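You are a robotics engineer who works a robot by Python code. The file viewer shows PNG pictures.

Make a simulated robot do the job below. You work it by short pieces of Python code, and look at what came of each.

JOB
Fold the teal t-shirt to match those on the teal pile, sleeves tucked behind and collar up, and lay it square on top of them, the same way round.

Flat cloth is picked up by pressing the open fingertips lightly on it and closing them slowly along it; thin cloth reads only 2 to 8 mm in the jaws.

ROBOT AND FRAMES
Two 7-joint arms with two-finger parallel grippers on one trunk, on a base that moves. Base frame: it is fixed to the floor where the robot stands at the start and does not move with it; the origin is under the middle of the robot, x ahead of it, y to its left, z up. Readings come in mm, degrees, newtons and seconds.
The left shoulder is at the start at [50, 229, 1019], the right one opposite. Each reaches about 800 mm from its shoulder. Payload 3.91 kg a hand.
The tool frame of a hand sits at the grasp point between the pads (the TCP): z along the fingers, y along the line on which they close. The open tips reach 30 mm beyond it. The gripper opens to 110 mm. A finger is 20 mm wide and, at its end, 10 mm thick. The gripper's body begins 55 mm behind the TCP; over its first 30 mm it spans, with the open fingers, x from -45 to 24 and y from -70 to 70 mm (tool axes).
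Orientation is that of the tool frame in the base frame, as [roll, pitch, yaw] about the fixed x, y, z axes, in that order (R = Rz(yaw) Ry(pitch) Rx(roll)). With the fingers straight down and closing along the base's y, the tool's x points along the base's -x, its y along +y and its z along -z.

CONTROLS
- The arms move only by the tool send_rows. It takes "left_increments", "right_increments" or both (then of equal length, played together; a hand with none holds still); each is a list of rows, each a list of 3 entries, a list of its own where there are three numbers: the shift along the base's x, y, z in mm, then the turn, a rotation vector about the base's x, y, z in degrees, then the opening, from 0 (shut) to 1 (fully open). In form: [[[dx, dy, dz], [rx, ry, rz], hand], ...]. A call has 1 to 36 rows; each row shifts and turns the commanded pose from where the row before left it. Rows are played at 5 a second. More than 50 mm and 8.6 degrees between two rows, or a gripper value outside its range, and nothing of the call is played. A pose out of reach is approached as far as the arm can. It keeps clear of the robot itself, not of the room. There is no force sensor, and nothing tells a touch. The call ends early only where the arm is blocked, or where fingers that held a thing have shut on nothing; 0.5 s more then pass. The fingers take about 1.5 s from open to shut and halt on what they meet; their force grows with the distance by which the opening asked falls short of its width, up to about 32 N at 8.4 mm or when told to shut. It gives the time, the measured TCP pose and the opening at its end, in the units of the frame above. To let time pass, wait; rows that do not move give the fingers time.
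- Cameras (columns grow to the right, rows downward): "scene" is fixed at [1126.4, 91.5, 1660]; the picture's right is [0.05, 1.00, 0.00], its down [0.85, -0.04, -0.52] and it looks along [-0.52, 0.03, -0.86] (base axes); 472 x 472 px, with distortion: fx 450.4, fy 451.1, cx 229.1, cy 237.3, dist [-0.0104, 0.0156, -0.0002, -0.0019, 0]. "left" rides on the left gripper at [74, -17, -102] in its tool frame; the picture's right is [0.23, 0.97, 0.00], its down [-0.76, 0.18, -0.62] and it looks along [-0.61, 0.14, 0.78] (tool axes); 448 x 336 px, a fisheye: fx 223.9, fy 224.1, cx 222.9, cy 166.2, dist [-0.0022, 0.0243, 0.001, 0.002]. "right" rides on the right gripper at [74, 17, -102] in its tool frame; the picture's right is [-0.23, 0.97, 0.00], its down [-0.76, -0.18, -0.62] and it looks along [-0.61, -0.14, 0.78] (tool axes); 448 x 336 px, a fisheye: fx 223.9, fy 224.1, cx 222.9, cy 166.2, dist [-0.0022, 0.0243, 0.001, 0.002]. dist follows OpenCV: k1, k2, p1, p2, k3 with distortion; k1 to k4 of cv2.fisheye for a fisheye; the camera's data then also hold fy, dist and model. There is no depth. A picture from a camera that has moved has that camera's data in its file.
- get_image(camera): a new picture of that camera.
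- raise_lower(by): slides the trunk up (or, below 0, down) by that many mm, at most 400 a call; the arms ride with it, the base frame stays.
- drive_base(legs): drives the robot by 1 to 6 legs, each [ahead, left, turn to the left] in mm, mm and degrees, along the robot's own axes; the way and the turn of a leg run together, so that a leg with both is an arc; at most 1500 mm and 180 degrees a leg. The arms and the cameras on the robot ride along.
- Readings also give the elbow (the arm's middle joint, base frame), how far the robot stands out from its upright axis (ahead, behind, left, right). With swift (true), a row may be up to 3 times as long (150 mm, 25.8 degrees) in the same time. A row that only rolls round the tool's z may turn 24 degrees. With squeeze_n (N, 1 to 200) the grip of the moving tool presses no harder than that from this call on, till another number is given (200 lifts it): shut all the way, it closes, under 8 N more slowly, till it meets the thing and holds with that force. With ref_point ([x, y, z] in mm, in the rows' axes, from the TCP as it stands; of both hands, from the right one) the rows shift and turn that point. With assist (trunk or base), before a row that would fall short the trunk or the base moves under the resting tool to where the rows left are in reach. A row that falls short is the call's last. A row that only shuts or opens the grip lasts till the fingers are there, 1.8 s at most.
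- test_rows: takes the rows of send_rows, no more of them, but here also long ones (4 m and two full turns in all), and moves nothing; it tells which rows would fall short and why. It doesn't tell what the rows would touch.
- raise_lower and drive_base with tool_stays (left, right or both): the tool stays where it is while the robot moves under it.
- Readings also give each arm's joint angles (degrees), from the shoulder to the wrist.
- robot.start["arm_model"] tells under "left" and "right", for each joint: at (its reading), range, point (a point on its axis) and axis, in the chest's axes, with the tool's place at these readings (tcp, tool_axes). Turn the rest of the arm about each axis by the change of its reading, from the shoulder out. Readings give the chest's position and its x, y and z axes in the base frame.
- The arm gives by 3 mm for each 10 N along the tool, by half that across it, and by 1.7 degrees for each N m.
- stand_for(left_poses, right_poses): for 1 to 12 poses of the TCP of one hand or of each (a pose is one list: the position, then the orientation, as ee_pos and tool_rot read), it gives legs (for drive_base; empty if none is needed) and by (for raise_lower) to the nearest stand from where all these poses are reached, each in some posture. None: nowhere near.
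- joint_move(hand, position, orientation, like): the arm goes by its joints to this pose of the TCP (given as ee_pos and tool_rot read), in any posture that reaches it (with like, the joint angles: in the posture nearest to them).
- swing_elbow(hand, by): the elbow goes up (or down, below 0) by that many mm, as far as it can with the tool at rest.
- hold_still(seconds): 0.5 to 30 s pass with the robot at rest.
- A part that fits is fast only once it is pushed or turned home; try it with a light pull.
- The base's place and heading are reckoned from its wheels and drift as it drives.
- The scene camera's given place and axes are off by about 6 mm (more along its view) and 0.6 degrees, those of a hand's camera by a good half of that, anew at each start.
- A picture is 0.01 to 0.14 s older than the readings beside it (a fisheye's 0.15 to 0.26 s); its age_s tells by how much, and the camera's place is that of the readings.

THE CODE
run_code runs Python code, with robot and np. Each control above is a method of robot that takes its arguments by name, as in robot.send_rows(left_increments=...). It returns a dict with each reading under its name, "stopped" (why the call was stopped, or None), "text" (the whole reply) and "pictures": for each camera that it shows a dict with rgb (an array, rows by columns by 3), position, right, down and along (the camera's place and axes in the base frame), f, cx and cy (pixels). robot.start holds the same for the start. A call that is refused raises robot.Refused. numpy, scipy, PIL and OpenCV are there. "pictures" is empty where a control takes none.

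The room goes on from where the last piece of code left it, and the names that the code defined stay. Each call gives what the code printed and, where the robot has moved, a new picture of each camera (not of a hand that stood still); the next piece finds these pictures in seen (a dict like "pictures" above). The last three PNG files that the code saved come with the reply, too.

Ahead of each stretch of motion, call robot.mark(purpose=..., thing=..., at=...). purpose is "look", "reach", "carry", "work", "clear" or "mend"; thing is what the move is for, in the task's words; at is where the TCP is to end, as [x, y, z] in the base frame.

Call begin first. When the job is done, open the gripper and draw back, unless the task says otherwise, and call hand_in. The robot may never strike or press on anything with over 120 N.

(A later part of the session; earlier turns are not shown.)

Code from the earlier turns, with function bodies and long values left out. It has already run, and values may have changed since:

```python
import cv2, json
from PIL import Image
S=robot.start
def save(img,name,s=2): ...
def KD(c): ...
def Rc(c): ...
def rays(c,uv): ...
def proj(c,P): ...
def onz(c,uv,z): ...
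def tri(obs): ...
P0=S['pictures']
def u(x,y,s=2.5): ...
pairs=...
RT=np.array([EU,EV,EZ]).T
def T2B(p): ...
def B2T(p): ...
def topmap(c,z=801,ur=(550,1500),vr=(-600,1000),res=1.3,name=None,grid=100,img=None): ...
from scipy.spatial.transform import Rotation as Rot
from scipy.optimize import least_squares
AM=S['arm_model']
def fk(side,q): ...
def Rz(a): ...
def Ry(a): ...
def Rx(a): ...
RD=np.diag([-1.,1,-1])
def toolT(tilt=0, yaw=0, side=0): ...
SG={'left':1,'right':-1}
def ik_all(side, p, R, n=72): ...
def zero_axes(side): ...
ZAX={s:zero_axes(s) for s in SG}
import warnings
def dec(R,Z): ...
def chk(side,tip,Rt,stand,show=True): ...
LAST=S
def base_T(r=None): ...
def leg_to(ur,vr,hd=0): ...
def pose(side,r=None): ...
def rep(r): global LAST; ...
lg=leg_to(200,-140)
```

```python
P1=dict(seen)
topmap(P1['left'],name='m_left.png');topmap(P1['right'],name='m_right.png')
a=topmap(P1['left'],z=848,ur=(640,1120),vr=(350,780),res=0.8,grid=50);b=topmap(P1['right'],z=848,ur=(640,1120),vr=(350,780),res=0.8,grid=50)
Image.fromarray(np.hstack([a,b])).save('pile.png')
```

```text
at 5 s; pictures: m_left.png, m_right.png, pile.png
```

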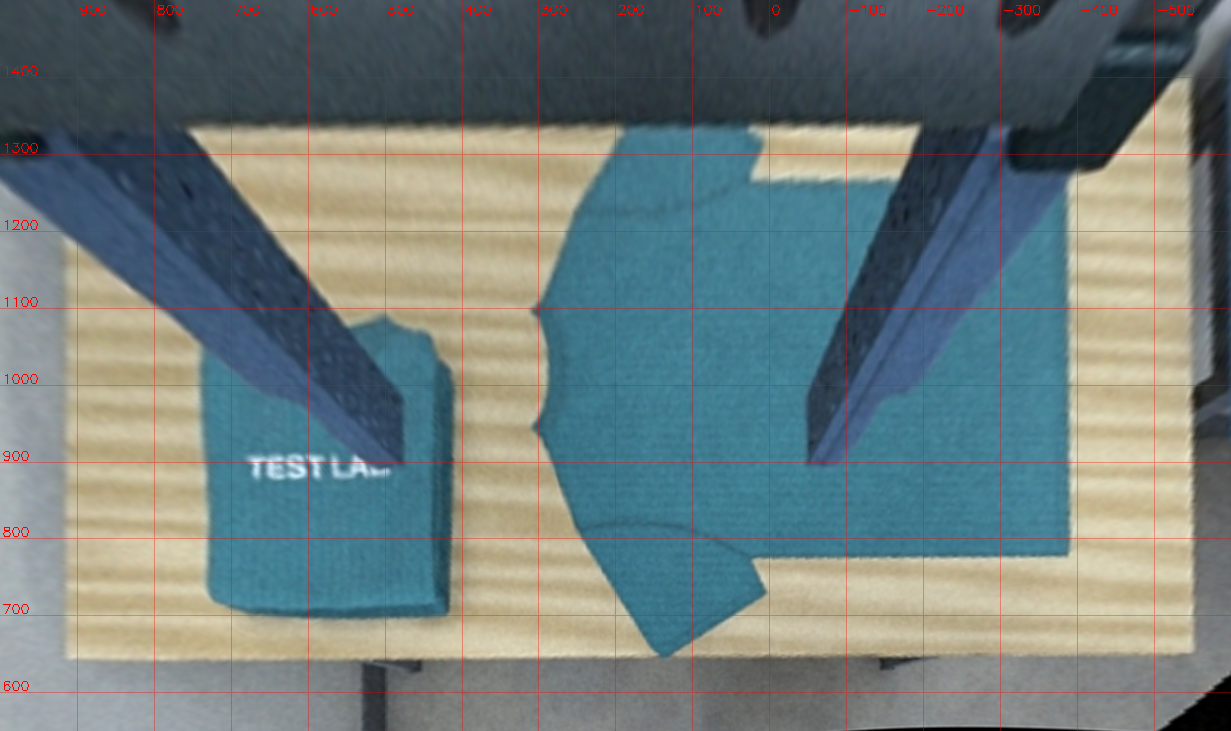

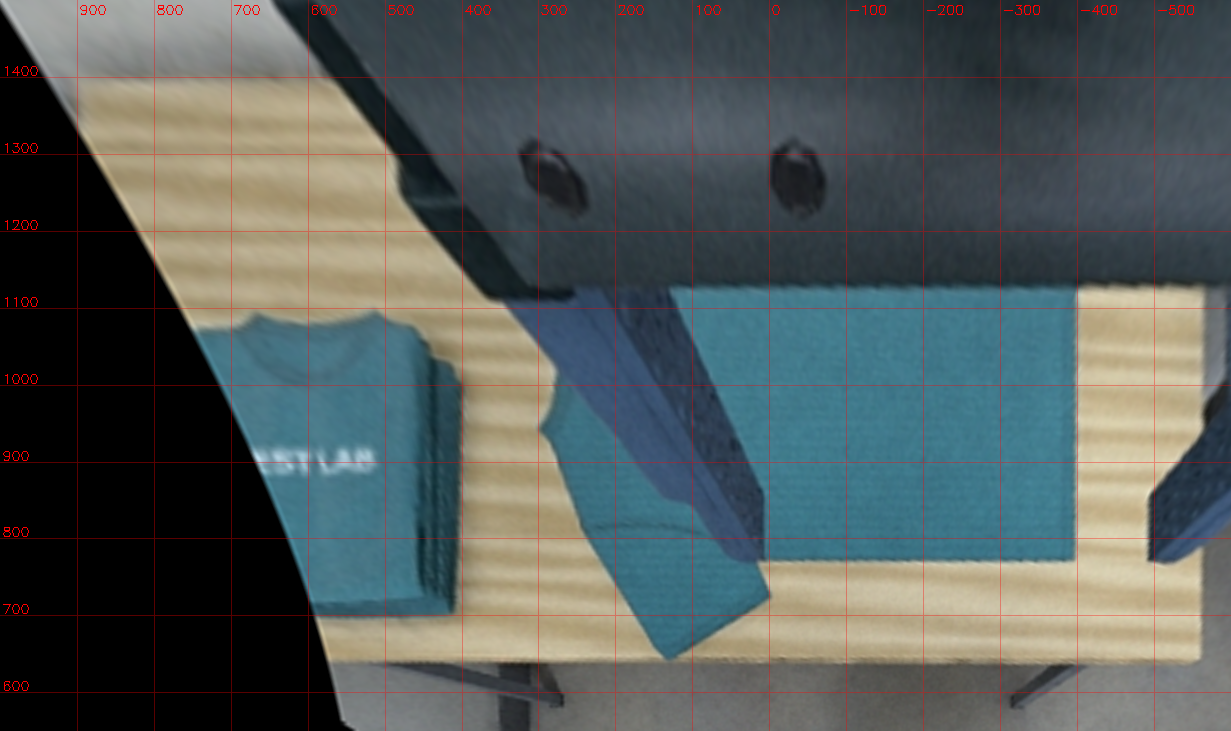

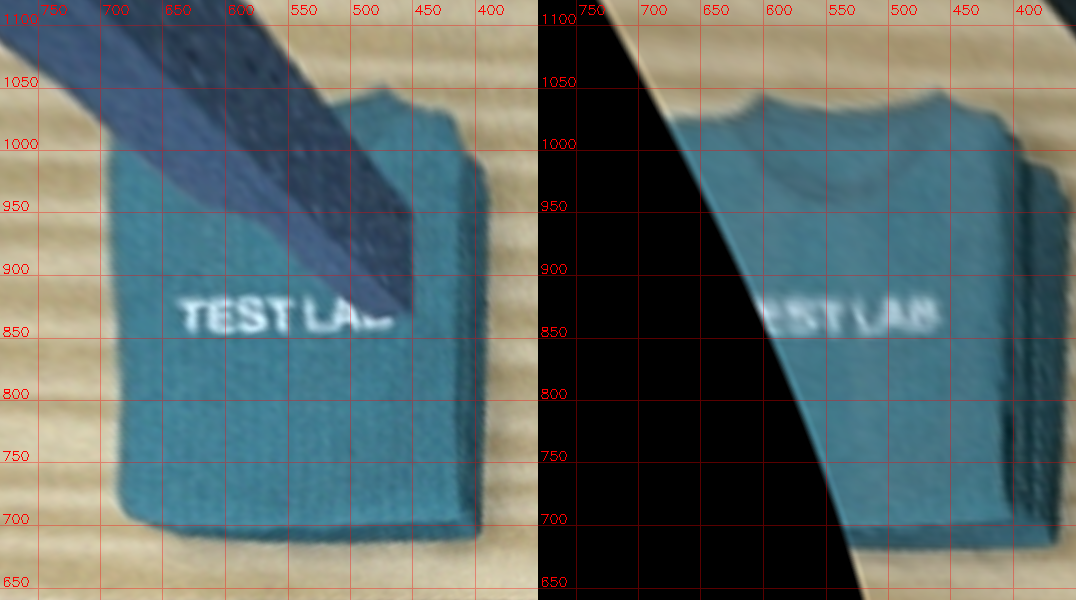

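```python
from scipy.spatial.transform import Slerp
CMD={}
def sync(side=None,op=None):
    for s in ([side] if side else SG):
        p,R=pose(s); o=CMD[s][2] if s in CMD else 1.0
        CMD[s]=(p,R,o)
sync()
def cur(s):
    p,R,o=CMD[s]; Rt=RT.T@R
    return B2T(p)+30*Rt[:,2],Rt,o*110
def ease(n,kind='s'):
    t=np.arange(1,n+1)/n
    if kind=='lin': return t
    if kind=='in': return 1-np.cos(t*np.pi/2)
    if kind=='out': return np.sin(t*np.pi/2)
    return 0.5*t+0.5*(1-np.cos(np.pi*t))/2
def seg(a,b,n,kind='s',via=None):
    sl=Slerp([0,1],Rot.from_matrix([a[1],b[1]]));out=[]
    for t in ease(n,kind):
        t=min(t,1.0)
        pa,pb=np.array(a[0],float),np.array(b[0],float)
        p=pa+(pb-pa)*t if via is None else (1-t)**2*pa+2*t*(1-t)*np.array(via,float)+t*t*pb
        out.append((p,sl(t).as_matrix(),a[2]+(b[2]-a[2])*t))
    return out
def rows_of(s,path):
    p,R,o=CMD[s];rows=[]
    for tip,Rt,op in path:
        p2=T2B(np.array(tip,float)-30*Rt[:,2]);R2=RT@Rt
        rv=np.degrees(Rot.from_matrix(R2@R.T).as_rotvec())
        rows.append([(p2-p).round(3).tolist(),rv.round(4).tolist(),float(np.clip(op/110,0,1))]);p,R=p2,R2
    return rows,(p,R,rows[-1][2])
def go(left=None,right=None,test=False,**kw):
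    args={};ends={}
    for s,path in (('left',left),('right',right)):
        if path:
            rows,ends[s]=rows_of(s,path);args[s+'_increments']=rows
            print(s,'rows',len(rows),'max step %.1f mm %.1f deg'%(max(np.linalg.norm(r[0]) for r in rows),max(np.linalg.norm(r[1]) for r in rows)))
    if test:
        r=robot.test_rows(**args);print(r['text']);return r
    r=robot.send_rows(**args,**kw);CMD.update(ends);rep(r)
    for s in ends:
        p,R=pose(s);print('  err',s,B2T(p-CMD[s][0]),'%.1f deg'%np.degrees(Rot.from_matrix(R@CMD[s][1].T).magnitude()))
    return r
L1=seg(cur('left'),((690,119,845),toolT(30),52),15,via=(660,130,950))
R1=seg(cur('right'),((800,-354,845),toolT(30),52),15,via=(760,-340,1000))
r=go(L1,R1,test=True)
```

```text
left rows 15 max step 42.9 mm 2.6 deg
right rows 15 max step 47.3 mm 2.6 deg
left hand would fall short: row 14, 15 (row 14: joint 1, 2 at its end (1 is at the shoulder); short by 4.0 mm and 0.0 degrees; another posture of the arm reaches the last pose; with assist the robot looks for a place from which the rows are in reach)
at 5 s; pictures: scene
```

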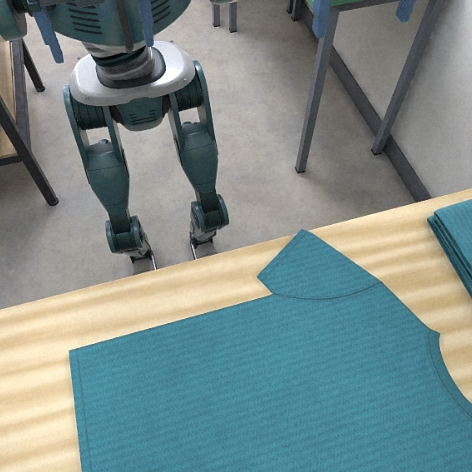

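```python
def chest(r=None):
    r=r or LAST
    return np.array(r['chest position'],float),np.array(r['chest axes'],float).T
def sols(side,tip,Rt):
    c,C=chest();p=T2B(np.array(tip,float)-30*Rt[:,2]);R=RT@Rt
    return ik_all(side,C.T@(p-c),C.T@R)[0]
def jpath(side,q1,n=10):
    c,C=chest();q0=np.array(LAST[side+'_joint angles'])
    for t in np.linspace(0,1,n+1):
        p,R,pts=fk(side,q0+(q1-q0)*t)
        print('  tcp',B2T(C@p+c).round(),'z',np.round(B2T(C@R[:,2]),2).tolist(),'elbow',B2T(C@pts[3]+c).round(),'wrist',B2T(C@pts[5]+c).round())
print(chest())
HL=((680,119,890),toolT(30));HR=((790,-354,890),toolT(30))
for s,H in (('left',HL),('right',HR)):
    o=sols(s,*H)
    for q,e,m in o[::3]: print(s,q.round(),e.round(),round(m))
```

```text
(array([ 227.7,  -90.1, 1219.3]), array([[ 1. , -0.2,  0. ],
       [ 0.2,  1. ,  0. ],
       [-0. ,  0. ,  1. ]]))
left [  9.   3.   4. 118.   4. -97.  -2.] [ 118.  246. -303.] 18
left [  9.  16.  -4. 118.  13. -95.  11.] [ 117.  311. -292.] 20
left [  10.   24.  -10.  118. -161.   93. -161.] [ 120.  351. -277.] 3
left [ 12.  32. -16. 118.  24. -89.  27.] [ 126.  389. -255.] 26
left [  14.   36.  -20.  118. -154.   88. -149.] [ 130.  406. -242.] 10
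left [ 18.  44. -28. 118.  30. -83.  39.] [ 140.  437. -213.] 26
left [  22.   47.  -33.  118. -148.   81. -137.] [ 146.  450. -196.] 16
left [ 30.  54. -45. 118.  36. -76.  50.] [ 159.  471. -161.] 26
left [  36.   57.  -52.  118. -143.   74. -127.] [ 166.  480. -142.] 21
left [ 50.  61. -70. 118.  40. -68.  61.] [ 182.  491. -103.] 26
left [  58.   62.  -80.  118. -139.   65. -116.] [191. 493. -83.] 25
left [  76.   62. -101.  118.   43.  -60.   71.] [208. 493. -43.] 26
left [  85.   61. -111.  118. -137.   57. -105.] [217. 490. -23.] 26
left [  99.   56. -129.  118.   44.  -51.   83.] [235. 478.  15.] 18
left [ 104.   54. -136.  118. -137.   48.  -93.] [243. 470.  33.] 11
left [-65. 137.  28. 118.  41. -39. 101.] [268. 435.  83.] 1
left [ -62.  141.   23.  118. -141.   36.  -73.] [275. 420.  97.] 4
left [ 15. -22.  21. 118. -14. -95. -28.] [ 141.  121. -277.] 1
left [ 11. -10.  12. 118.  -5. -97. -15.] [ 127.  182. -297.] 13
right [ 27.  -2.  -1.  92.  -2. -89.   1.] [ 207. -220. -268.] 21
right [ 28. -12.  10.  92. -12. -88. -10.] [ 208. -167. -260.] 11
right [ 29. -19.  17.  92. 162.  86. 163.] [ 211. -133. -248.] 2
right [ 107.   29. -143.   92.   64.  -33.   84.] [ 320. -369.   65.] 4
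right [ 104.   32. -138.   92. -117.   37.  -99.] [ 316. -381.   52.] 9
right [  98.   37. -128.   92.   61.  -43.   75.] [ 308. -401.   24.] 19
right [  94.   39. -122.   92. -121.   46. -107.] [ 303. -409.    8.] 25
right [  86.   42. -110.   92.   56.  -52.   68.] [ 293. -421.  -24.] 37
right [  81.   43. -103.   92. -126.   55. -115.] [ 288. -425.  -41.] 38
right [ 72.  44. -89.  92.  50. -61.  60.] [ 277. -428.  -75.] 52
right [  67.   43.  -83.   92. -132.   64. -123.] [ 271. -427.  -92.] 32
right [ 57.  42. -69.  92.  43. -69.  51.] [ 260. -420. -126.] 46
right [  53.   40.  -63.   92. -139.   72. -132.] [ 255. -415. -142.] 25
right [ 46.  36. -51.  92.  36. -76.  42.] [ 244. -399. -173.] 39
right [  42.   34.  -46.   92. -147.   78. -141.] [ 239. -390. -187.] 17
right [ 37.  28. -36.  92.  27. -82.  33.] [ 230. -366. -213.] 33
right [  35.   25.  -31.   92. -156.   83. -150.] [ 226. -353. -224.] 8
right [ 31.  19. -23.  92.  18. -86.  23.] [ 219. -323. -243.] 29
right [ 29.  12. -15.  92.  12. -88.  16.] [ 213. -291. -257.] 27
right [ 27.   2.  -4.  92.   2. -89.   5.] [ 208. -238. -267.] 25
at 5 s; pictures: none, as the robot has not moved
```

```python
QL=np.array([30,54,-45,118,36,-76,50.]);QR=np.array([57,42,-69,92,43,-69,51.]);QR2=np.array([72,44,-89,92,-130,61,-120.])
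print('L');jpath('left',QL);print('R');jpath('right',QR);print('R2');jpath('right',QR2)
```

```text
L
  tcp [ 633.  152. 1320.] z [-0.01, 0.0, -1.0] elbow [ 370.  275. 1437.] wrist [ 635.  151. 1510.]
  tcp [ 629.  239. 1294.] z [0.05, 0.07, -1.0] elbow [ 339.  312. 1416.] wrist [ 619.  225. 1484.]
  tcp [ 615.  312. 1256.] z [0.07, 0.13, -0.99] elbow [ 312.  343. 1387.] wrist [ 601.  287. 1444.]
  tcp [ 598.  366. 1205.] z [0.07, 0.17, -0.98] elbow [ 289.  368. 1349.] wrist [ 585.  333. 1392.]
  tcp [ 586.  397. 1145.] z [0.07, 0.2, -0.98] elbow [ 274.  386. 1306.] wrist [ 573.  360. 1331.]
  tcp [ 581.  404. 1083.] z [0.07, 0.21, -0.97] elbow [ 268.  396. 1259.] wrist [ 567.  364. 1268.]
  tcp [ 586.  387. 1023.] z [0.1, 0.21, -0.97] elbow [ 270.  399. 1212.] wrist [ 566.  347. 1207.]
  tcp [602. 347. 971.] z [0.17, 0.2, -0.97] elbow [ 282.  393. 1165.] wrist [ 570.  309. 1155.]
  tcp [624. 286. 935.] z [0.26, 0.16, -0.95] elbow [ 301.  380. 1123.] wrist [ 575.  255. 1116.]
  tcp [647. 208. 917.] z [0.38, 0.1, -0.92] elbow [ 327.  359. 1087.] wrist [ 576.  190. 1092.]
  tcp [666. 117. 919.] z [0.51, -0.01, -0.86] elbow [ 358.  331. 1059.] wrist [ 569.  118. 1082.]
R
  tcp [ 552. -181. 1293.] z [0.0, -0.01, -1.0] elbow [ 455. -461. 1435.] wrist [ 552. -180. 1483.]
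  tcp [ 549. -124. 1283.] z [-0.18, 0.37, -0.91] elbow [ 480. -472. 1403.] wrist [ 582. -194. 1457.]
  tcp [ 557.  -79. 1298.] z [-0.28, 0.68, -0.67] elbow [ 499. -482. 1368.] wrist [ 611. -209. 1426.]
  tcp [ 589.  -53. 1324.] z [-0.25, 0.9, -0.35] elbow [ 513. -493. 1332.] wrist [ 636. -225. 1391.]
  tcp [ 645.  -52. 1343.] z [-0.07, 1.0, -0.05] elbow [ 522. -503. 1294.] wrist [ 658. -242. 1352.]
  tcp [ 718.  -76. 1336.] z [0.22, 0.97, 0.14] elbow [ 524. -513. 1256.] wrist [ 675. -260. 1310.]
  tcp [ 790. -121. 1295.] z [0.54, 0.83, 0.15] elbow [ 521. -524. 1218.] wrist [ 688. -278. 1266.]
  tcp [ 844. -180. 1218.] z [0.78, 0.62, -0.01] elbow [ 512. -534. 1183.] wrist [ 695. -298. 1219.]
  tcp [ 863. -244. 1117.] z [0.88, 0.39, -0.29] elbow [ 499. -543. 1149.] wrist [ 696. -318. 1172.]
  tcp [ 839. -307. 1009.] z [0.78, 0.17, -0.61] elbow [ 481. -553. 1119.] wrist [ 692. -339. 1124.]
  tcp [ 775. -362.  912.] z [0.5, -0.01, -0.87] elbow [ 459. -562. 1093.] wrist [ 681. -360. 1077.]
R2
  tcp [ 552. -181. 1293.] z [0.0, -0.01, -1.0] elbow [ 455. -461. 1435.] wrist [ 552. -180. 1483.]
  tcp [ 594. -187. 1267.] z [0.05, 0.05, -1.0] elbow [ 475. -473. 1408.] wrist [ 583. -196. 1457.]
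  tcp [ 633. -195. 1238.] z [0.11, 0.09, -0.99] elbow [ 491. -484. 1380.] wrist [ 612. -213. 1426.]
  tcp [ 669. -207. 1205.] z [0.17, 0.12, -0.98] elbow [ 503. -496. 1349.] wrist [ 638. -230. 1391.]
  tcp [ 702. -221. 1169.] z [0.22, 0.14, -0.96] elbow [ 512. -507. 1318.] wrist [ 660. -248. 1353.]
  tcp [ 730. -239. 1131.] z [0.28, 0.14, -0.95] elbow [ 515. -518. 1287.] wrist [ 677. -266. 1312.]
  tcp [ 752. -259. 1091.] z [0.33, 0.13, -0.93] elbow [ 515. -529. 1256.] wrist [ 689. -284. 1268.]
  tcp [ 769. -282. 1049.] z [0.39, 0.1, -0.92] elbow [ 511. -540. 1226.] wrist [ 696. -302. 1223.]
  tcp [ 779. -307. 1006.] z [0.43, 0.07, -0.9] elbow [ 503. -550. 1197.] wrist [ 697. -321. 1177.]
  tcp [ 783. -334.  963.] z [0.47, 0.03, -0.88] elbow [ 492. -560. 1171.] wrist [ 693. -340. 1130.]
  tcp [ 780. -361.  921.] z [0.51, -0.01, -0.86] elbow [ 477. -570. 1146.] wrist [ 683. -360. 1085.]
at 5 s; pictures: none, as the robot has not moved
```

```python
def chk2(side,tip,Rt,stand,lab=''):
    ur,vr,hd,tr=stand
    p=np.array(tip,float)-30*Rt[:,2]
    pc=Rz(hd).T@(p-np.array([ur,vr,1019.3+tr]));Rc_=Rz(hd).T@Rt
    o,d=ik_all(side,pc,Rc_)
    s=f'{lab} {side} {np.array(tip).round()} d={d:.0f}'
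    for sg in (-1,1):
        oo=[x for x in o if x[0][5]*sg>0 and x[0][1]<90]
        if oo:
            b=max(oo,key=lambda x:x[2]);s+=f' | m={b[2]:.0f} {b[0].round().astype(int).tolist()}'
        else: s+=' | none'
    print(s)
st=(200,-140,0,200)
chk2('right',(595,-330,820),toolT(15),st);chk2('left',(480,119,830),toolT(15),st)
chk2('right',(680,-330,890),toolT(-30),st);chk2('left',(680,119,990),toolT(-30),st)
st=(500,-140,0,200)
chk2('right',(680,-330,890),toolT(-30),st);chk2('left',(680,119,990),toolT(-30),st)
chk2('right',(770,-330,815),toolT(-45),st);chk2('left',(870,119,815),toolT(-45),st)
chk2('right',(1045,-350,800),toolT(-10),st);chk2('left',(1155,119,800),toolT(15),st)
chk2('right',(880,-330,815),toolT(45),st);chk2('left',(770,119,815),toolT(45),st)
for yaw in (90,-90):
    st=(400,-300,0,200);print('yaw',yaw)
    sg=1 if yaw>0 else -1
    chk2('right',(720,-370,800),toolT(30*sg,yaw),st);chk2('left',(920,-370,800),toolT(30*sg,yaw),st)
    st=(400,250,0,200)
    chk2('right',(720,270,820),toolT(-40*sg,yaw),st);chk2('left',(920,270,820),toolT(-40*sg,yaw),st)
```

```text
right [ 595 -330  820] d=346 | m=25 [82, 47, -120, 119, 49, -61, 87] | m=25 [82, 47, -120, 119, -131, 61, -93]
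 left [480 119 830] d=249 | m=5 [-23, 1, 7, 139, 5, -102, -4] | m=5 [-23, 34, -7, 139, -159, 94, -151]
 right [ 680 -330  890] d=559 | m=24 [89, 20, -120, 55, 123, -91, 28] | m=22 [87, 21, -115, 55, -62, 93, -150]
 left [680 119 990] d=542 | m=17 [104, 29, -127, 63, 128, -98, 24] | m=16 [104, 29, -127, 63, -52, 98, -156]
 right [ 680 -330  890] d=280 | m=11 [101, 45, -135, 133, 102, -62, 73] | m=11 [101, 45, -135, 133, -78, 62, -107]
 left [680 119 990] d=245 | m=4 [51, 73, -58, 140, 107, -107, 70] | m=4 [51, 73, -58, 140, -73, 107, -110]
 right [ 770 -330  815] d=452 | m=32 [74, 37, -115, 92, 112, -83, 49] | m=32 [74, 37, -115, 92, -68, 83, -131]
 left [870 119 815] d=538 | m=23 [78, 31, -121, 64, 120, -92, 26] | m=19 [75, 32, -115, 64, -64, 94, -153]
 right [1045 -350  800] d=571 | m=41 [75, 22, -105, 50, 98, -74, 27] | m=20 [71, 22, -95, 50, -91, 79, -152]
 left [1155  119  800] d=587 | m=38 [54, 16, -39, 40, 36, -70, 11] | m=14 [73, 22, -102, 40, -92, 52, -158]
 right [ 880 -330  815] d=306 | m=17 [-27, -2, -7, 127, -9, -56, 6] | none
 left [770 119 815] d=259 | m=7 [-52, 0, 7, 137, 11, -41, -8] | m=7 [-49, 45, -15, 137, 156, 47, -119]
yaw 90
 right [ 720 -370  800] d=357 | m=28 [69, 46, -112, 116, 65, -35, -15] | m=28 [17, 40, -50, 116, -123, 69, 142]
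 left [ 920 -370  800] d=664 | none | none
 right [720 270 820] d=528 | m=5 [68, -18, -113, 68, 77, -109, 3] | none
 left [920 270 820] d=528 | m=49 [63, 26, -88, 68, 108, -48, 115] | m=49 [63, 26, -88, 68, -72, 48, -65]
yaw -90
 right [ 720 -370  800] d=357 | m=28 [17, 40, -50, 116, 57, -69, 142] | m=28 [69, 46, -112, 116, -115, 35, -15]
 left [ 920 -370  800] d=664 | none | none
 right [720 270 820] d=528 | none | m=5 [68, -18, -113, 68, -103, 109, 3]
 left [920 270 820] d=528 | m=49 [63, 26, -88, 68, 108, -48, -65] | m=49 [63, 26, -88, 68, -72, 48, 115]
at 5 s; pictures: none, as the robot has not moved
```

```python
def jm(side,tip,Rt,like):
    p=T2B(np.array(tip,float)-30*Rt[:,2]);R=RT@Rt
    r=robot.joint_move(hand=side,position=p.round(2).tolist(),orientation=Rot.from_matrix(R).as_euler('xyz',degrees=True).round(3).tolist(),like=[float(x) for x in like])
    rep(r);CMD[side]=(p,R,CMD[side][2]);print('err',B2T(pose(side)[0]-p));return r
def tcpB(tip,Rt): return T2B(np.array(tip,float)-30*Rt[:,2]).round().tolist()
robot.mark(purpose='reach',thing='teal t-shirt (near sleeve and hem corner)',at=tcpB((690,119,803),toolT(30)))
jm('left',(670,119,920),toolT(30),QL)
L1=seg(cur('left'),((690,119,840),toolT(30),52),15)
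R1=seg(cur('right'),((800,-354,840),toolT(30),52),15,via=(760,-340,1000))
r=go(L1,R1,test=True)
if 'short' not in r['text']: go(L1,R1)
```

```text
t 8.4 stopped None base [ 202.6 -143.7   -0.1] chest [ 200.8 -140.7 1219.3] out [480.0, 300.0, 550.0, 380.0]
  left tipT [670.9 118.5 920.1] zT [0.5, -0.0, -0.87] open 110.0 q [31.0, 55.0, -42.0, 122.0, 39.0, -81.0, 50.0] elbT [ 358.  336. 1066.]
  right tipT [ 552.6 -181.9 1263.3] zT [0.0, -0.01, -1.0] open 110.0 q [137.0, 21.0, -97.0, 95.0, -46.0, 97.0, -106.0] elbT [ 456. -461. 1435.]
err [ 0.9 -0.4  0.1]
left rows 15 max step 7.1 mm 0.0 deg
right rows 15 max step 47.5 mm 2.6 deg
every row is in reach
left rows 15 max step 7.1 mm 0.0 deg
right rows 15 max step 47.5 mm 2.6 deg
t 12.0 stopped None base [ 202.6 -143.7   -0.1] chest [ 201.1 -140.7 1218.5] out [610.0, 300.0, 530.0, 470.0]
  left tipT [690.6 118.2 839.5] zT [0.5, -0.0, -0.87] open 51.0 q [26.0, 50.0, -46.0, 110.0, 31.0, -70.0, 48.0] elbT [ 355.  317. 1036.]
  right tipT [ 800.6 -354.5  840.1] zT [0.5, 0.0, -0.86] open 51.7 q [88.0, 35.0, -124.0, 85.0, -124.0, 41.0, -106.0] elbT [ 516. -531. 1200.]
  err left [ 0.6 -0.7 -0.5] 0.2 deg
  err right [ 0.5 -0.5  0. ] 0.3 deg
at 12 s; pictures: scene, right, left
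```

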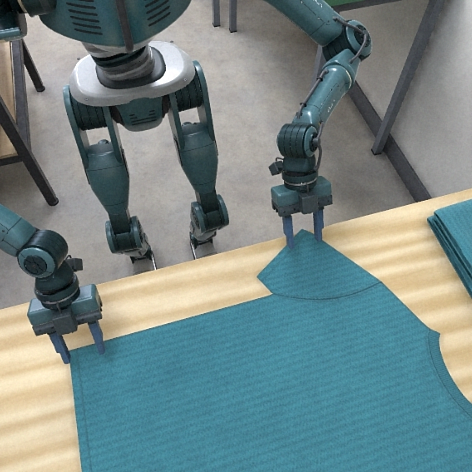

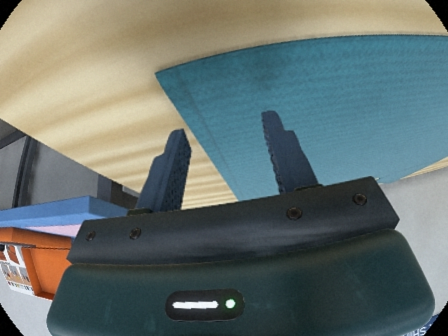

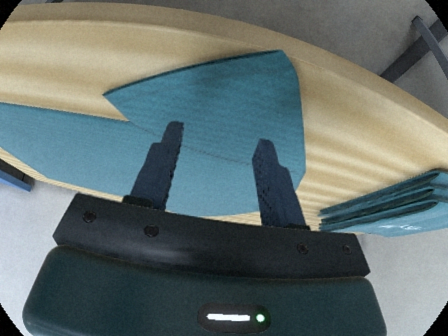

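```python
P2=dict(seen)
def fingers(side,r=None):
    r=r or LAST;p,R=pose(side,r);o=r[side+'_opening'];pts=[]
    for sg in (-1,1):
        pts.append([p+R@np.array([x,sg*(o/2+y),30]) for x,y in ((-10,0),(10,0),(10,10),(-10,10))])
    return np.array(pts)
def overlay(cam,name,s=2.5,sides=('left','right'),pics=None,extra=None):
    c=(pics or seen)[cam];im=cv2.resize(np.ascontiguousarray(c['rgb']),None,fx=s,fy=s,interpolation=cv2.INTER_CUBIC)
    for sd in sides:
        for f in fingers(sd):
            uv=(proj(c,f)+.5)*s-.5;cv2.polylines(im,[uv.round().astype(np.int32)],True,(255,255,0),1)
    if extra is not None:
        for q in proj(c,T2B(extra)):
            cv2.circle(im,tuple(((q+.5)*s-.5).round().astype(int).tolist()),3,(255,0,0),-1)
    Image.fromarray(im).save(name)
overlay('left','o_l.png',sides=['left']);overlay('right','o_r.png',sides=['right']);overlay('scene','o_s.png')
```

```text
at 12 s; pictures: o_l.png, o_r.png, o_s.png
```

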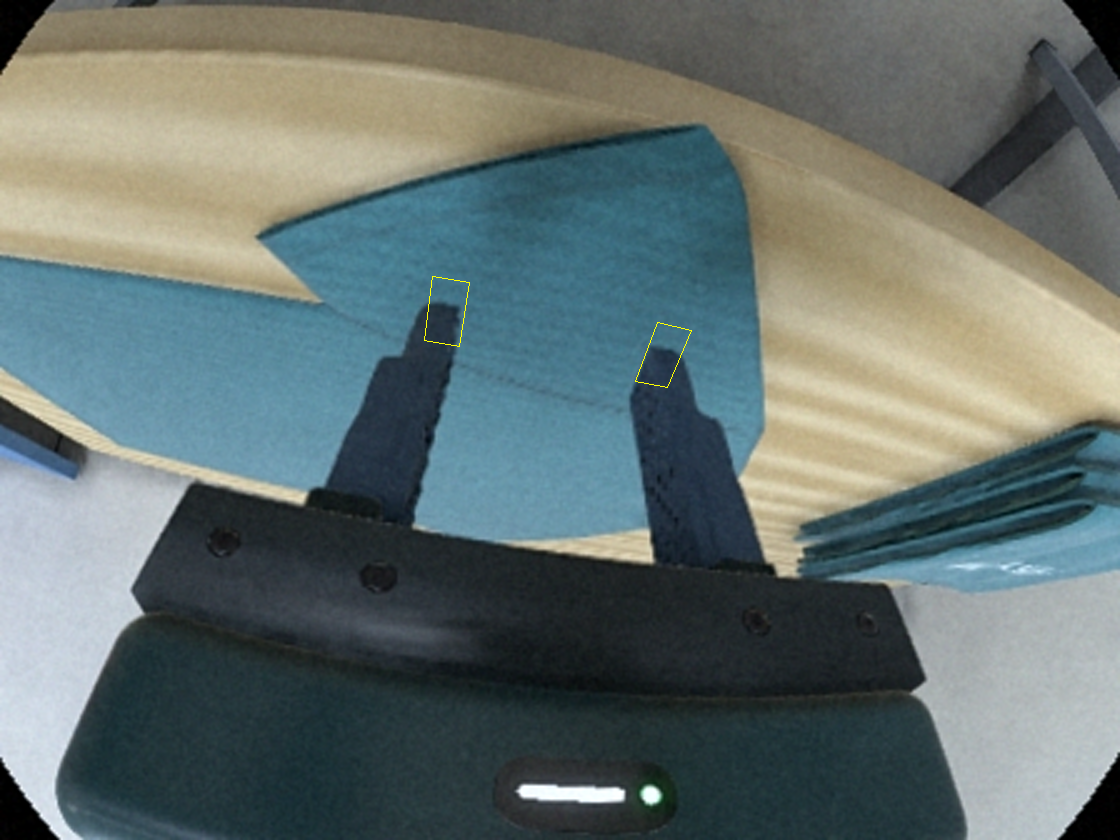

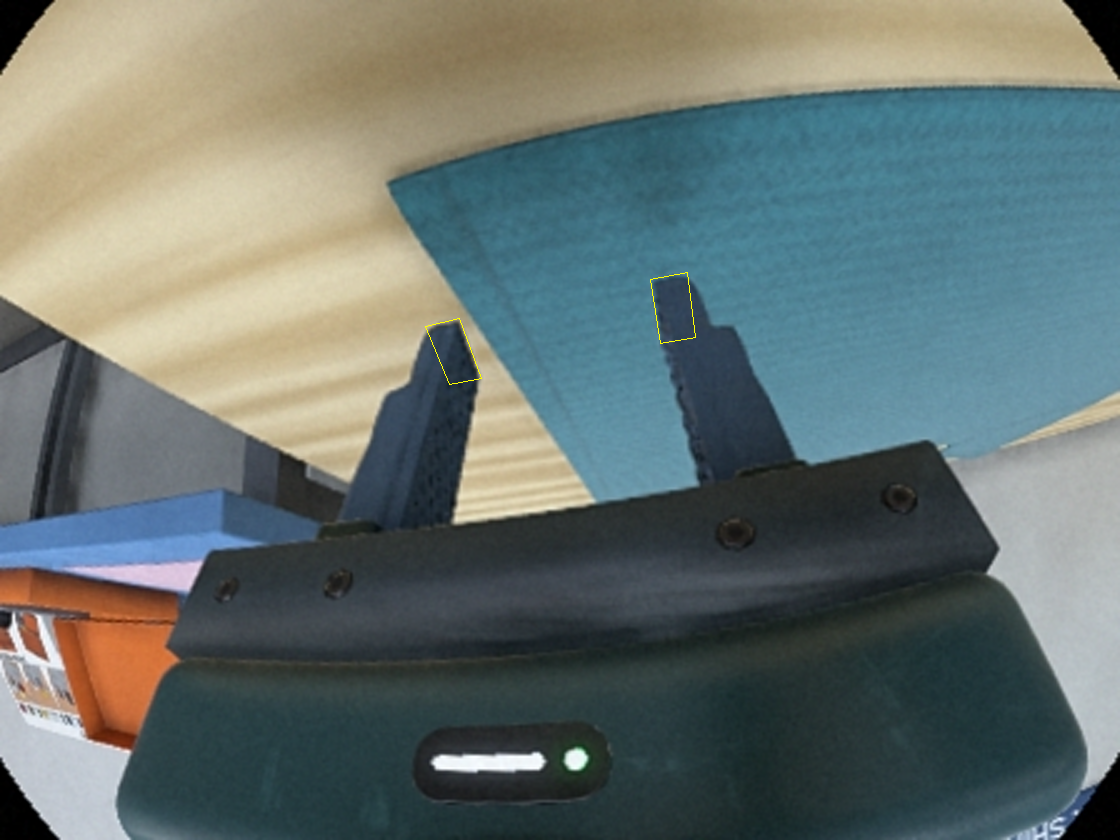

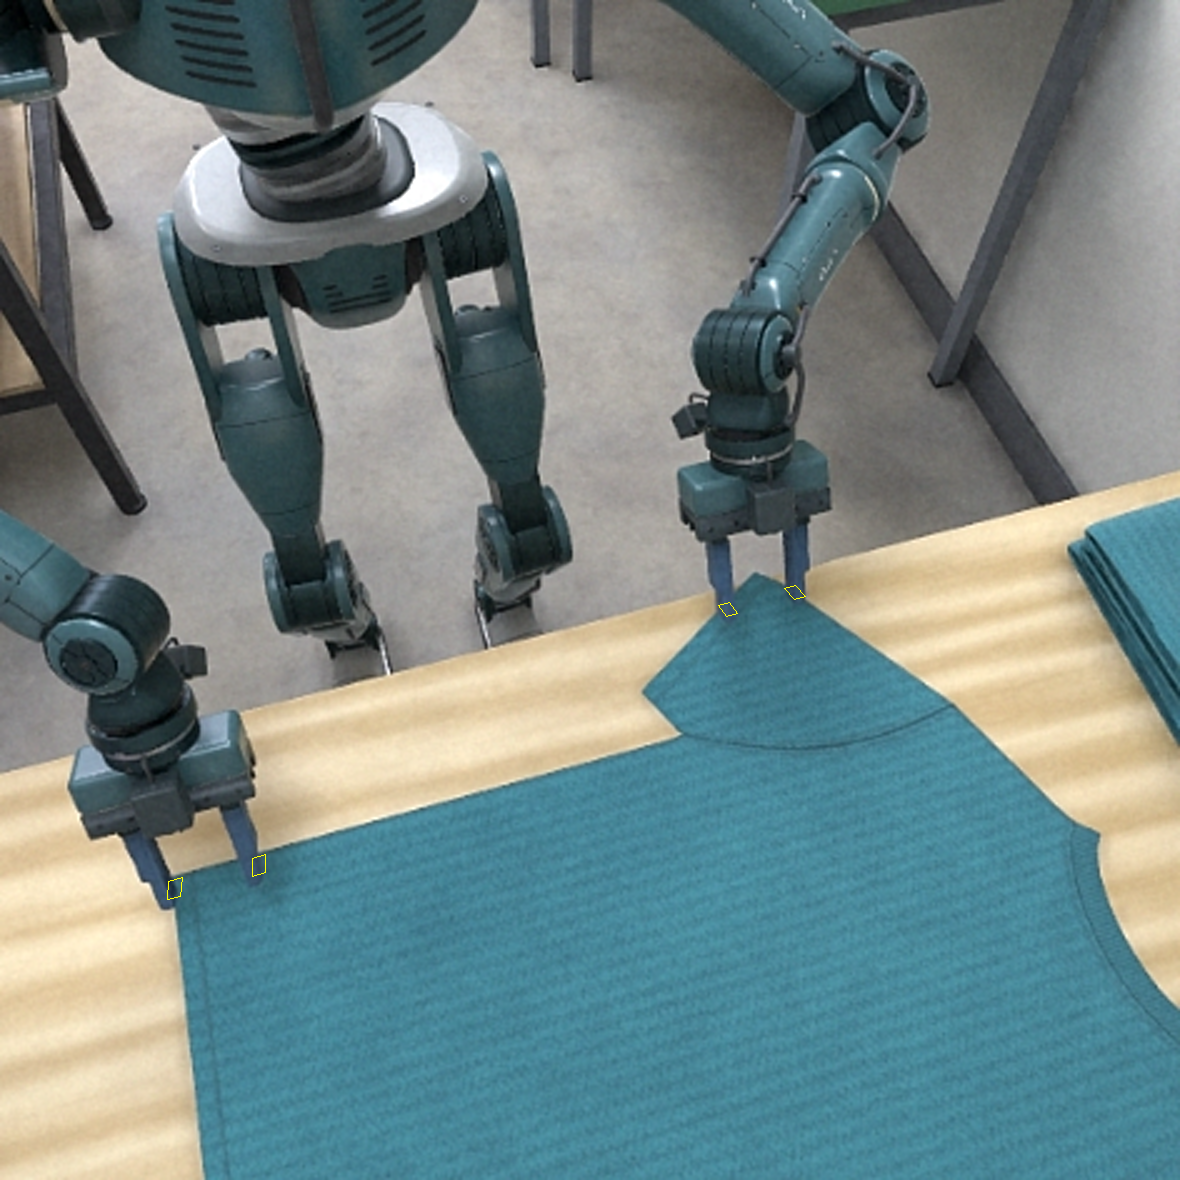

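```python
R2_=LAST
def mp(c,uu,vv,z=801): return proj(c,T2B([uu,vv,z]))[0]
CAL={k:np.zeros(6) for k in ('left','right','scene')}
def corr(c,x):
    c=dict(c);R=Rc(c);U_,_,Vt=np.linalg.svd(R);R=U_@Vt
    c['position']=np.array(c['position'])+R.T@x[:3]
    R=Rot.from_rotvec(np.radians(x[3:])).as_matrix().T@R
    c['right'],c['down'],c['along']=R;return c
fo=[('left',P2,R2_,(10,-25.5),(459,307)),('left',P2,R2_,(10,25.5),(648,347)),('left',P2,R2_,(-10,25.5),(631,402)),
('left',P0,S,(10,-55),(352,289)),('left',P0,S,(-10,-55),(351,348)),('left',P0,S,(10,55),(745,369)),('left',P0,S,(-10,55),(720,416)),
('right',P2,R2_,(10,-25.85),(460,322)),('right',P2,R2_,(-10,-25.85),(478,383)),('right',P2,R2_,(10,25.85),(655,280)),
('right',P0,S,(10,-55),(364,346)),('right',P0,S,(-10,-55),(389,396)),('right',P0,S,(10,55),(761,266)),('right',P0,S,(-10,55),(765,325))]
names=['sleeve_top','sleeve_low','armpit','hem','shoulder','neck']
obs=[]
for k,(a,b) in pairs.items(): obs+=[('scene',0,k,u(*a)),('left',0,k,u(*b))]
obs+=[('right',0,'sleeve_top',u(942,352)),('right',0,'neck',u(1037,482))]
for k,q in dict(sleeve_top=(645,136),sleeve_low=(730,4),armpit=(775,22),hem=(778,-389),neck=(945,310)).items(): obs.append(('left',1,k,mp(P1['left'],*q)))
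for k,q in dict(sleeve_top=(642,130),sleeve_low=(724,-2),hem=(771,-396),neck=(942,299)).items(): obs.append(('right',1,k,mp(P1['right'],*q)))
obs+=[('left',2,'sleeve_top',u(706,125)),('left',2,'sleeve_low',u(258,237)),('left',2,'armpit',u(322,303)),('right',2,'hem',u(388,184))]
PS=[P0,P1,P2]
def res(x,show=False):
    cal={'left':x[0:6],'right':x[6:12],'scene':x[12:18]};od=x[18:21];z=x[21];pts=x[22:34].reshape(6,2);ae=x[34:].reshape(2,2,3)
    r=[x[0:3]/3.5,x[3:6]/.35,x[6:9]/3.5,x[9:12]/.35,x[12:15]/7,x[15:18]/.6,od/np.array([4,4,.4]),ae.ravel()/2]
    for cam,P,rd,(fx,fy),px in fo:
        p,R=pose(cam,rd);e=proj(corr(P[cam],cal[cam]),p+R@np.array([fx,fy,30]))[0]-u(*px);r.append(e/1.0)
        if show: print('f',cam,e)
    for cam,i,k,px in obs:
        X=np.r_[pts[names.index(k)],z]
        if i==0: X=Rz(od[2])@(X-[200,-140,0])+[200+od[0],-140+od[1],0]
        if cam!='scene' and i<2: X=X+ae[int(cam=='right'),i]
        e=proj(corr(PS[i][cam],cal[cam]),T2B(X))[0]-px;r.append(e/0.7)
        if show: print(cam,i,k,e)
    return np.concatenate(r)
x0=np.r_[np.zeros(21),801,np.array([(645,137),(730,4),(775,22),(777,-392),(811,250),(946,310)]).ravel(),np.zeros(12)]
o=least_squares(res,x0);x=o.x;res(x,True)
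np.set_printoptions(precision=2)
print(x[:6],x[6:12],x[12:18],x[18:21],x[21],x[22:34].reshape(6,2),x[34:]);np.set_printoptions(precision=1)
CAL={'left':x[0:6],'right':x[6:12],'scene':x[12:18]}
def cam(k,pics=None): return corr((pics or seen)[k],CAL[k])
```

```text
f left [ 1. -0.]
f left [ 0.7 -0.8]
f left [-1.3  0.1]
f left [ 0.3 -0.8]
f left [-0.   0.9]
f left [ 0.6 -1.1]
f left [-0.1  1.4]
f right [-0.2 -0.3]
f right [ 1.4 -0.7]
f right [-0.9  0.8]
f right [-0.4 -0.8]
f right [0.2 1.4]
f right [-0.1 -0.9]
f right [-0.8  1.6]
scene 0 sleeve_top [ 0.3 -0.3]
left 0 sleeve_top [1. 0.]
scene 0 sleeve_low [0.3 0.2]
left 0 sleeve_low [-0.2 -0. ]
scene 0 armpit [ 0.2 -0.1]
left 0 armpit [-0.6 -0.2]
scene 0 hem [-0.2  0.2]
left 0 hem [-0.6  0.2]
scene 0 shoulder [ 0.  -0.1]
left 0 shoulder [-0.1  0.1]
scene 0 neck [-0.5  0.1]
left 0 neck [-0. -0.]
right 0 sleeve_top [-0.5 -0.3]
right 0 neck [ 0.4 -0.1]
left 1 sleeve_top [ 1.3 -0.2]
left 1 sleeve_low [-0.2 -0.2]
left 1 armpit [ 0.2 -0.3]
left 1 hem [-0.8  0.3]
left 1 neck [0.1 0.5]
right 1 sleeve_top [ 0.9 -0.7]
right 1 sleeve_low [-0.2  0.3]
right 1 hem [-0.4  0.5]
right 1 neck [0.4 0.1]
left 2 sleeve_top [-0.8  0. ]
left 2 sleeve_low [ 0.2 -0.3]
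left 2 armpit [0.  0.5]
right 2 hem [ 0.3 -0.4]
[ 2.19 -6.82 -0.75 -0.19 -0.06  0.06] [-1.72 -0.77  1.76  0.16  0.49 -0.1 ] [ 2.35  4.37  0.71 -0.22 -0.06  0.05] [ 5.02 -0.8  -0.11] 791.0540975778792 [[ 639.77  142.6 ]
 [ 726.66    4.76]
 [ 771.8    24.04]
 [ 776.42 -396.38]
 [ 809.49  255.13]
 [ 947.66  316.54]] [ 0.59 -0.31 -1.2   1.02 -2.33 -1.59  0.98  0.22  0.88  0.67 -0.98 -2.05]
at 12 s; pictures: none, as the robot has not moved
```

```python
J=o.jac;print('sd z',np.sqrt(np.linalg.inv(J.T@J)[21,21]))
L1=seg(cur('left'),((690,124,801),toolT(30),52),5,'out')
R1=seg(cur('right'),((804,-356,801),toolT(30),52),5,'out')
r=go(L1,R1)
```

```text
sd z 1.2223119320817493
left rows 5 max step 12.2 mm 0.0 deg
right rows 5 max step 12.1 mm 0.0 deg
t 13.3 stopped None base [ 202.6 -143.7   -0.1] chest [ 199.8 -140.5 1218.7] out [610.0, 300.0, 520.0, 450.0]
  left tipT [690.4 123.8 802.5] zT [0.5, 0.0, -0.87] open 51.0 q [24.0, 49.0, -47.0, 105.0, 28.0, -64.0, 48.0] elbT [ 349.  312. 1026.]
  right tipT [ 804.7 -355.7  805.2] zT [0.51, -0.0, -0.86] open 51.7 q [83.0, 32.0, -124.0, 79.0, -127.0, 38.0, -104.0] elbT [ 520. -520. 1177.]
  err left [ 0.4 -0.2  1.5] 0.2 deg
  err right [0.5 0.4 4.1] 0.5 deg
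at 13 s; pictures: scene, right, left
```

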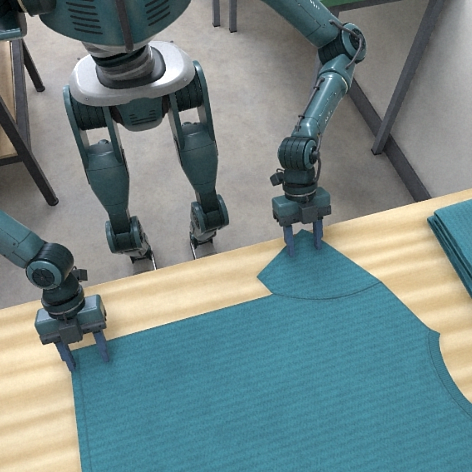

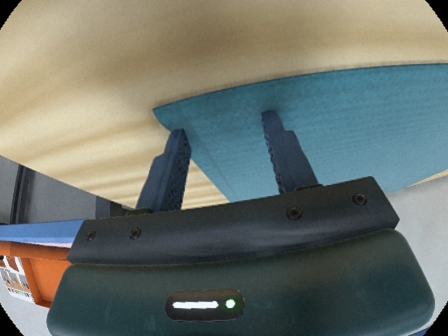

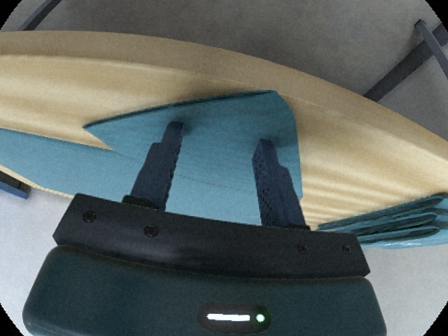

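```python
P3=dict(seen)
a=cv2.resize(P3['left']['rgb'][70:200,110:330].copy(),None,fx=5,fy=5,interpolation=cv2.INTER_CUBIC)
b=cv2.resize(P3['right']['rgb'][60:190,110:330].copy(),None,fx=5,fy=5,interpolation=cv2.INTER_CUBIC)
Image.fromarray(np.vstack([a,b])).save('z1.png')
r=robot.get_image(camera='scene');print(r['text'])
```

```text
taken
at 13 s; pictures: z1.png
```

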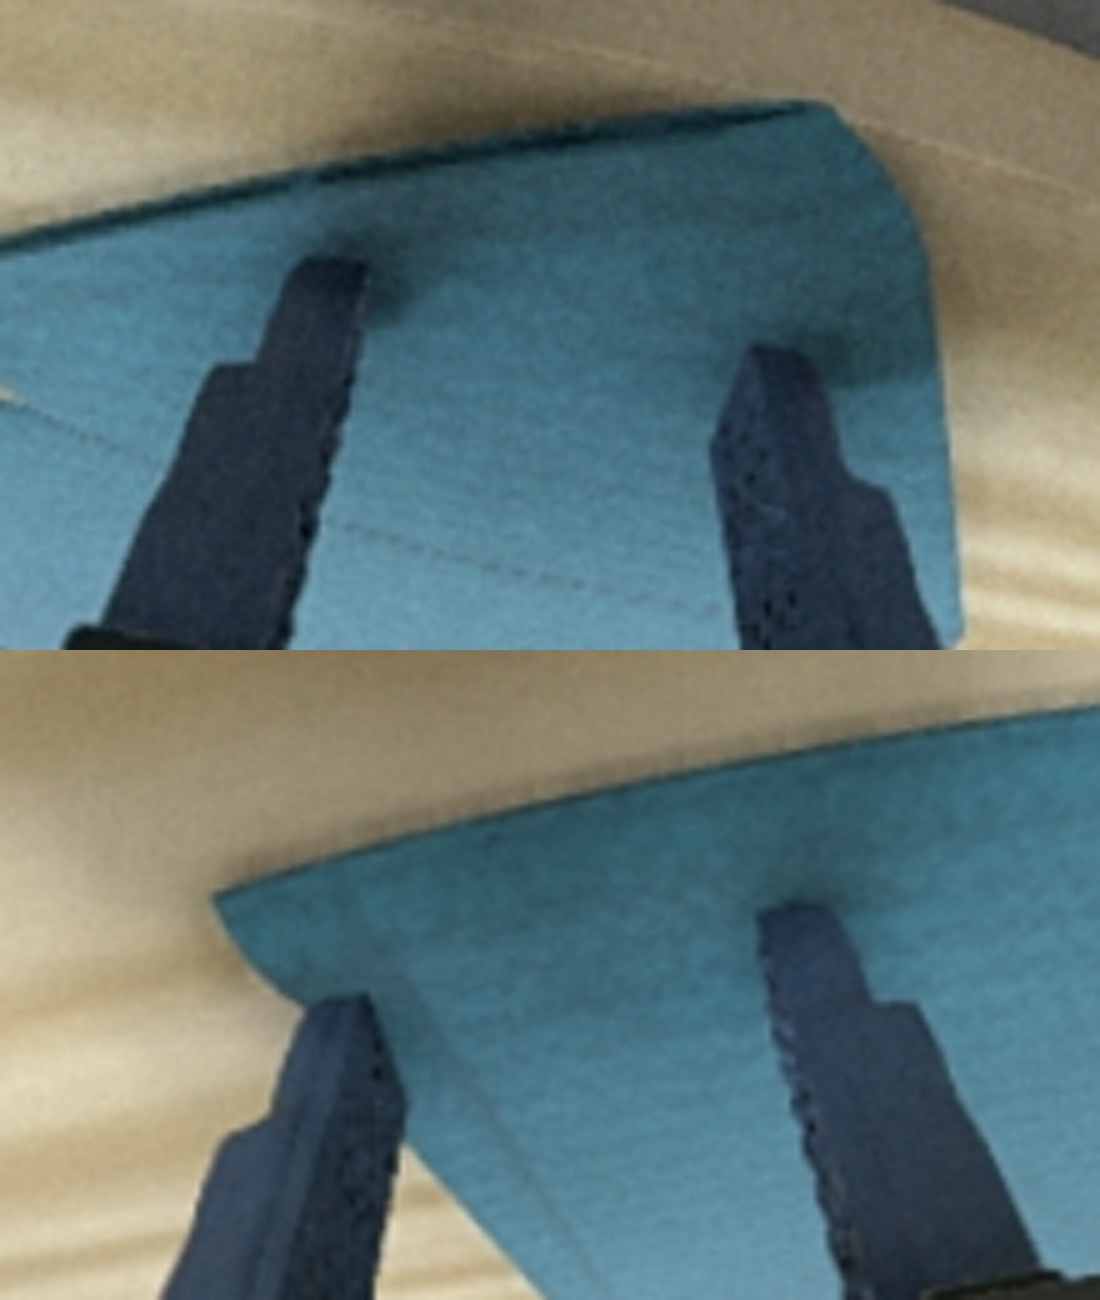

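```python
def pinch(side,shift=(0,0,0),dz=0,step=6,n=None):
    tip,Rt,o0=cur(side);ops=list(np.arange(o0-step,13,-step))+[0,0,0]
    if n: ops=ops+[0]*(n-len(ops))
    out=[]
    for i,op in enumerate(ops):
        f=(o0-max(op,6))/(o0-6)
        out.append((tip+np.array(shift,float)*f+np.array([0,0,dz])*min(1,(i+1)/2),Rt,op))
    return out
robot.mark(purpose='reach',thing='teal t-shirt (pinch near sleeve and hem corner)',at=tcpB((690,124,801),toolT(30)))
r=go(pinch('left',dz=-0.5),pinch('right',shift=(0,22,0),dz=1))
```

```text
left rows 9 max step 0.2 mm 0.0 deg
right rows 9 max step 4.8 mm 0.0 deg
t 15.5 stopped None base [ 202.6 -143.7   -0.1] chest [ 200.  -140.7 1218.5] out [620.0, 300.0, 520.0, 440.0]
  left tipT [690.6 122.8 802.1] zT [0.5, 0.0, -0.87] open 3.3 q [24.0, 48.0, -48.0, 105.0, 28.0, -65.0, 48.0] elbT [ 348.  311. 1025.]
  right tipT [ 805.1 -334.9  805.2] zT [0.5, -0.0, -0.86] open 6.8 q [83.0, 30.0, -123.0, 79.0, -127.0, 40.0, -102.0] elbT [ 526. -508. 1174.]
  err left [ 0.5 -1.3  1.6] 0.2 deg
  err right [ 0.9 -0.8  3.1] 0.4 deg
at 16 s; pictures: scene, right, left
```

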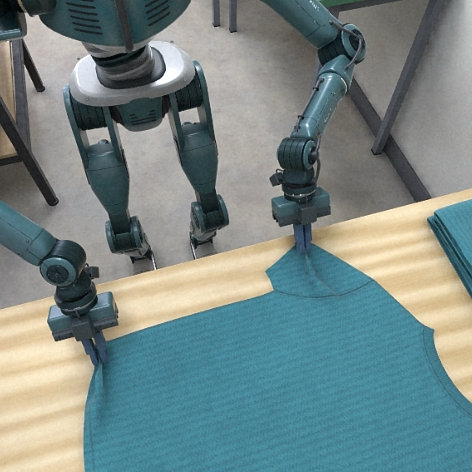

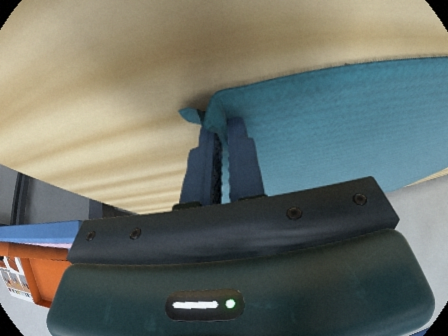

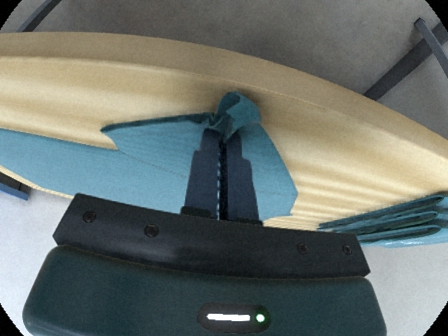

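```python
P4=dict(seen)
a=cv2.resize(P4['left']['rgb'][70:230,90:330].copy(),None,fx=4,fy=4,interpolation=cv2.INTER_CUBIC)
b=cv2.resize(P4['right']['rgb'][60:220,90:330].copy(),None,fx=4,fy=4,interpolation=cv2.INTER_CUBIC)
Image.fromarray(np.vstack([a,b])).save('z1.png')
def smap(name='m_scene.png',z=799,ur=(450,1200),vr=(-520,480),res=0.9,pics=None):
    return topmap(cam('scene',pics),z=z,ur=ur,vr=vr,res=res,name=name,grid=50)
smap();smap('m0.png',pics=P0);
```

```text
at 16 s; pictures: z1.png, m_scene.png, m0.png
```

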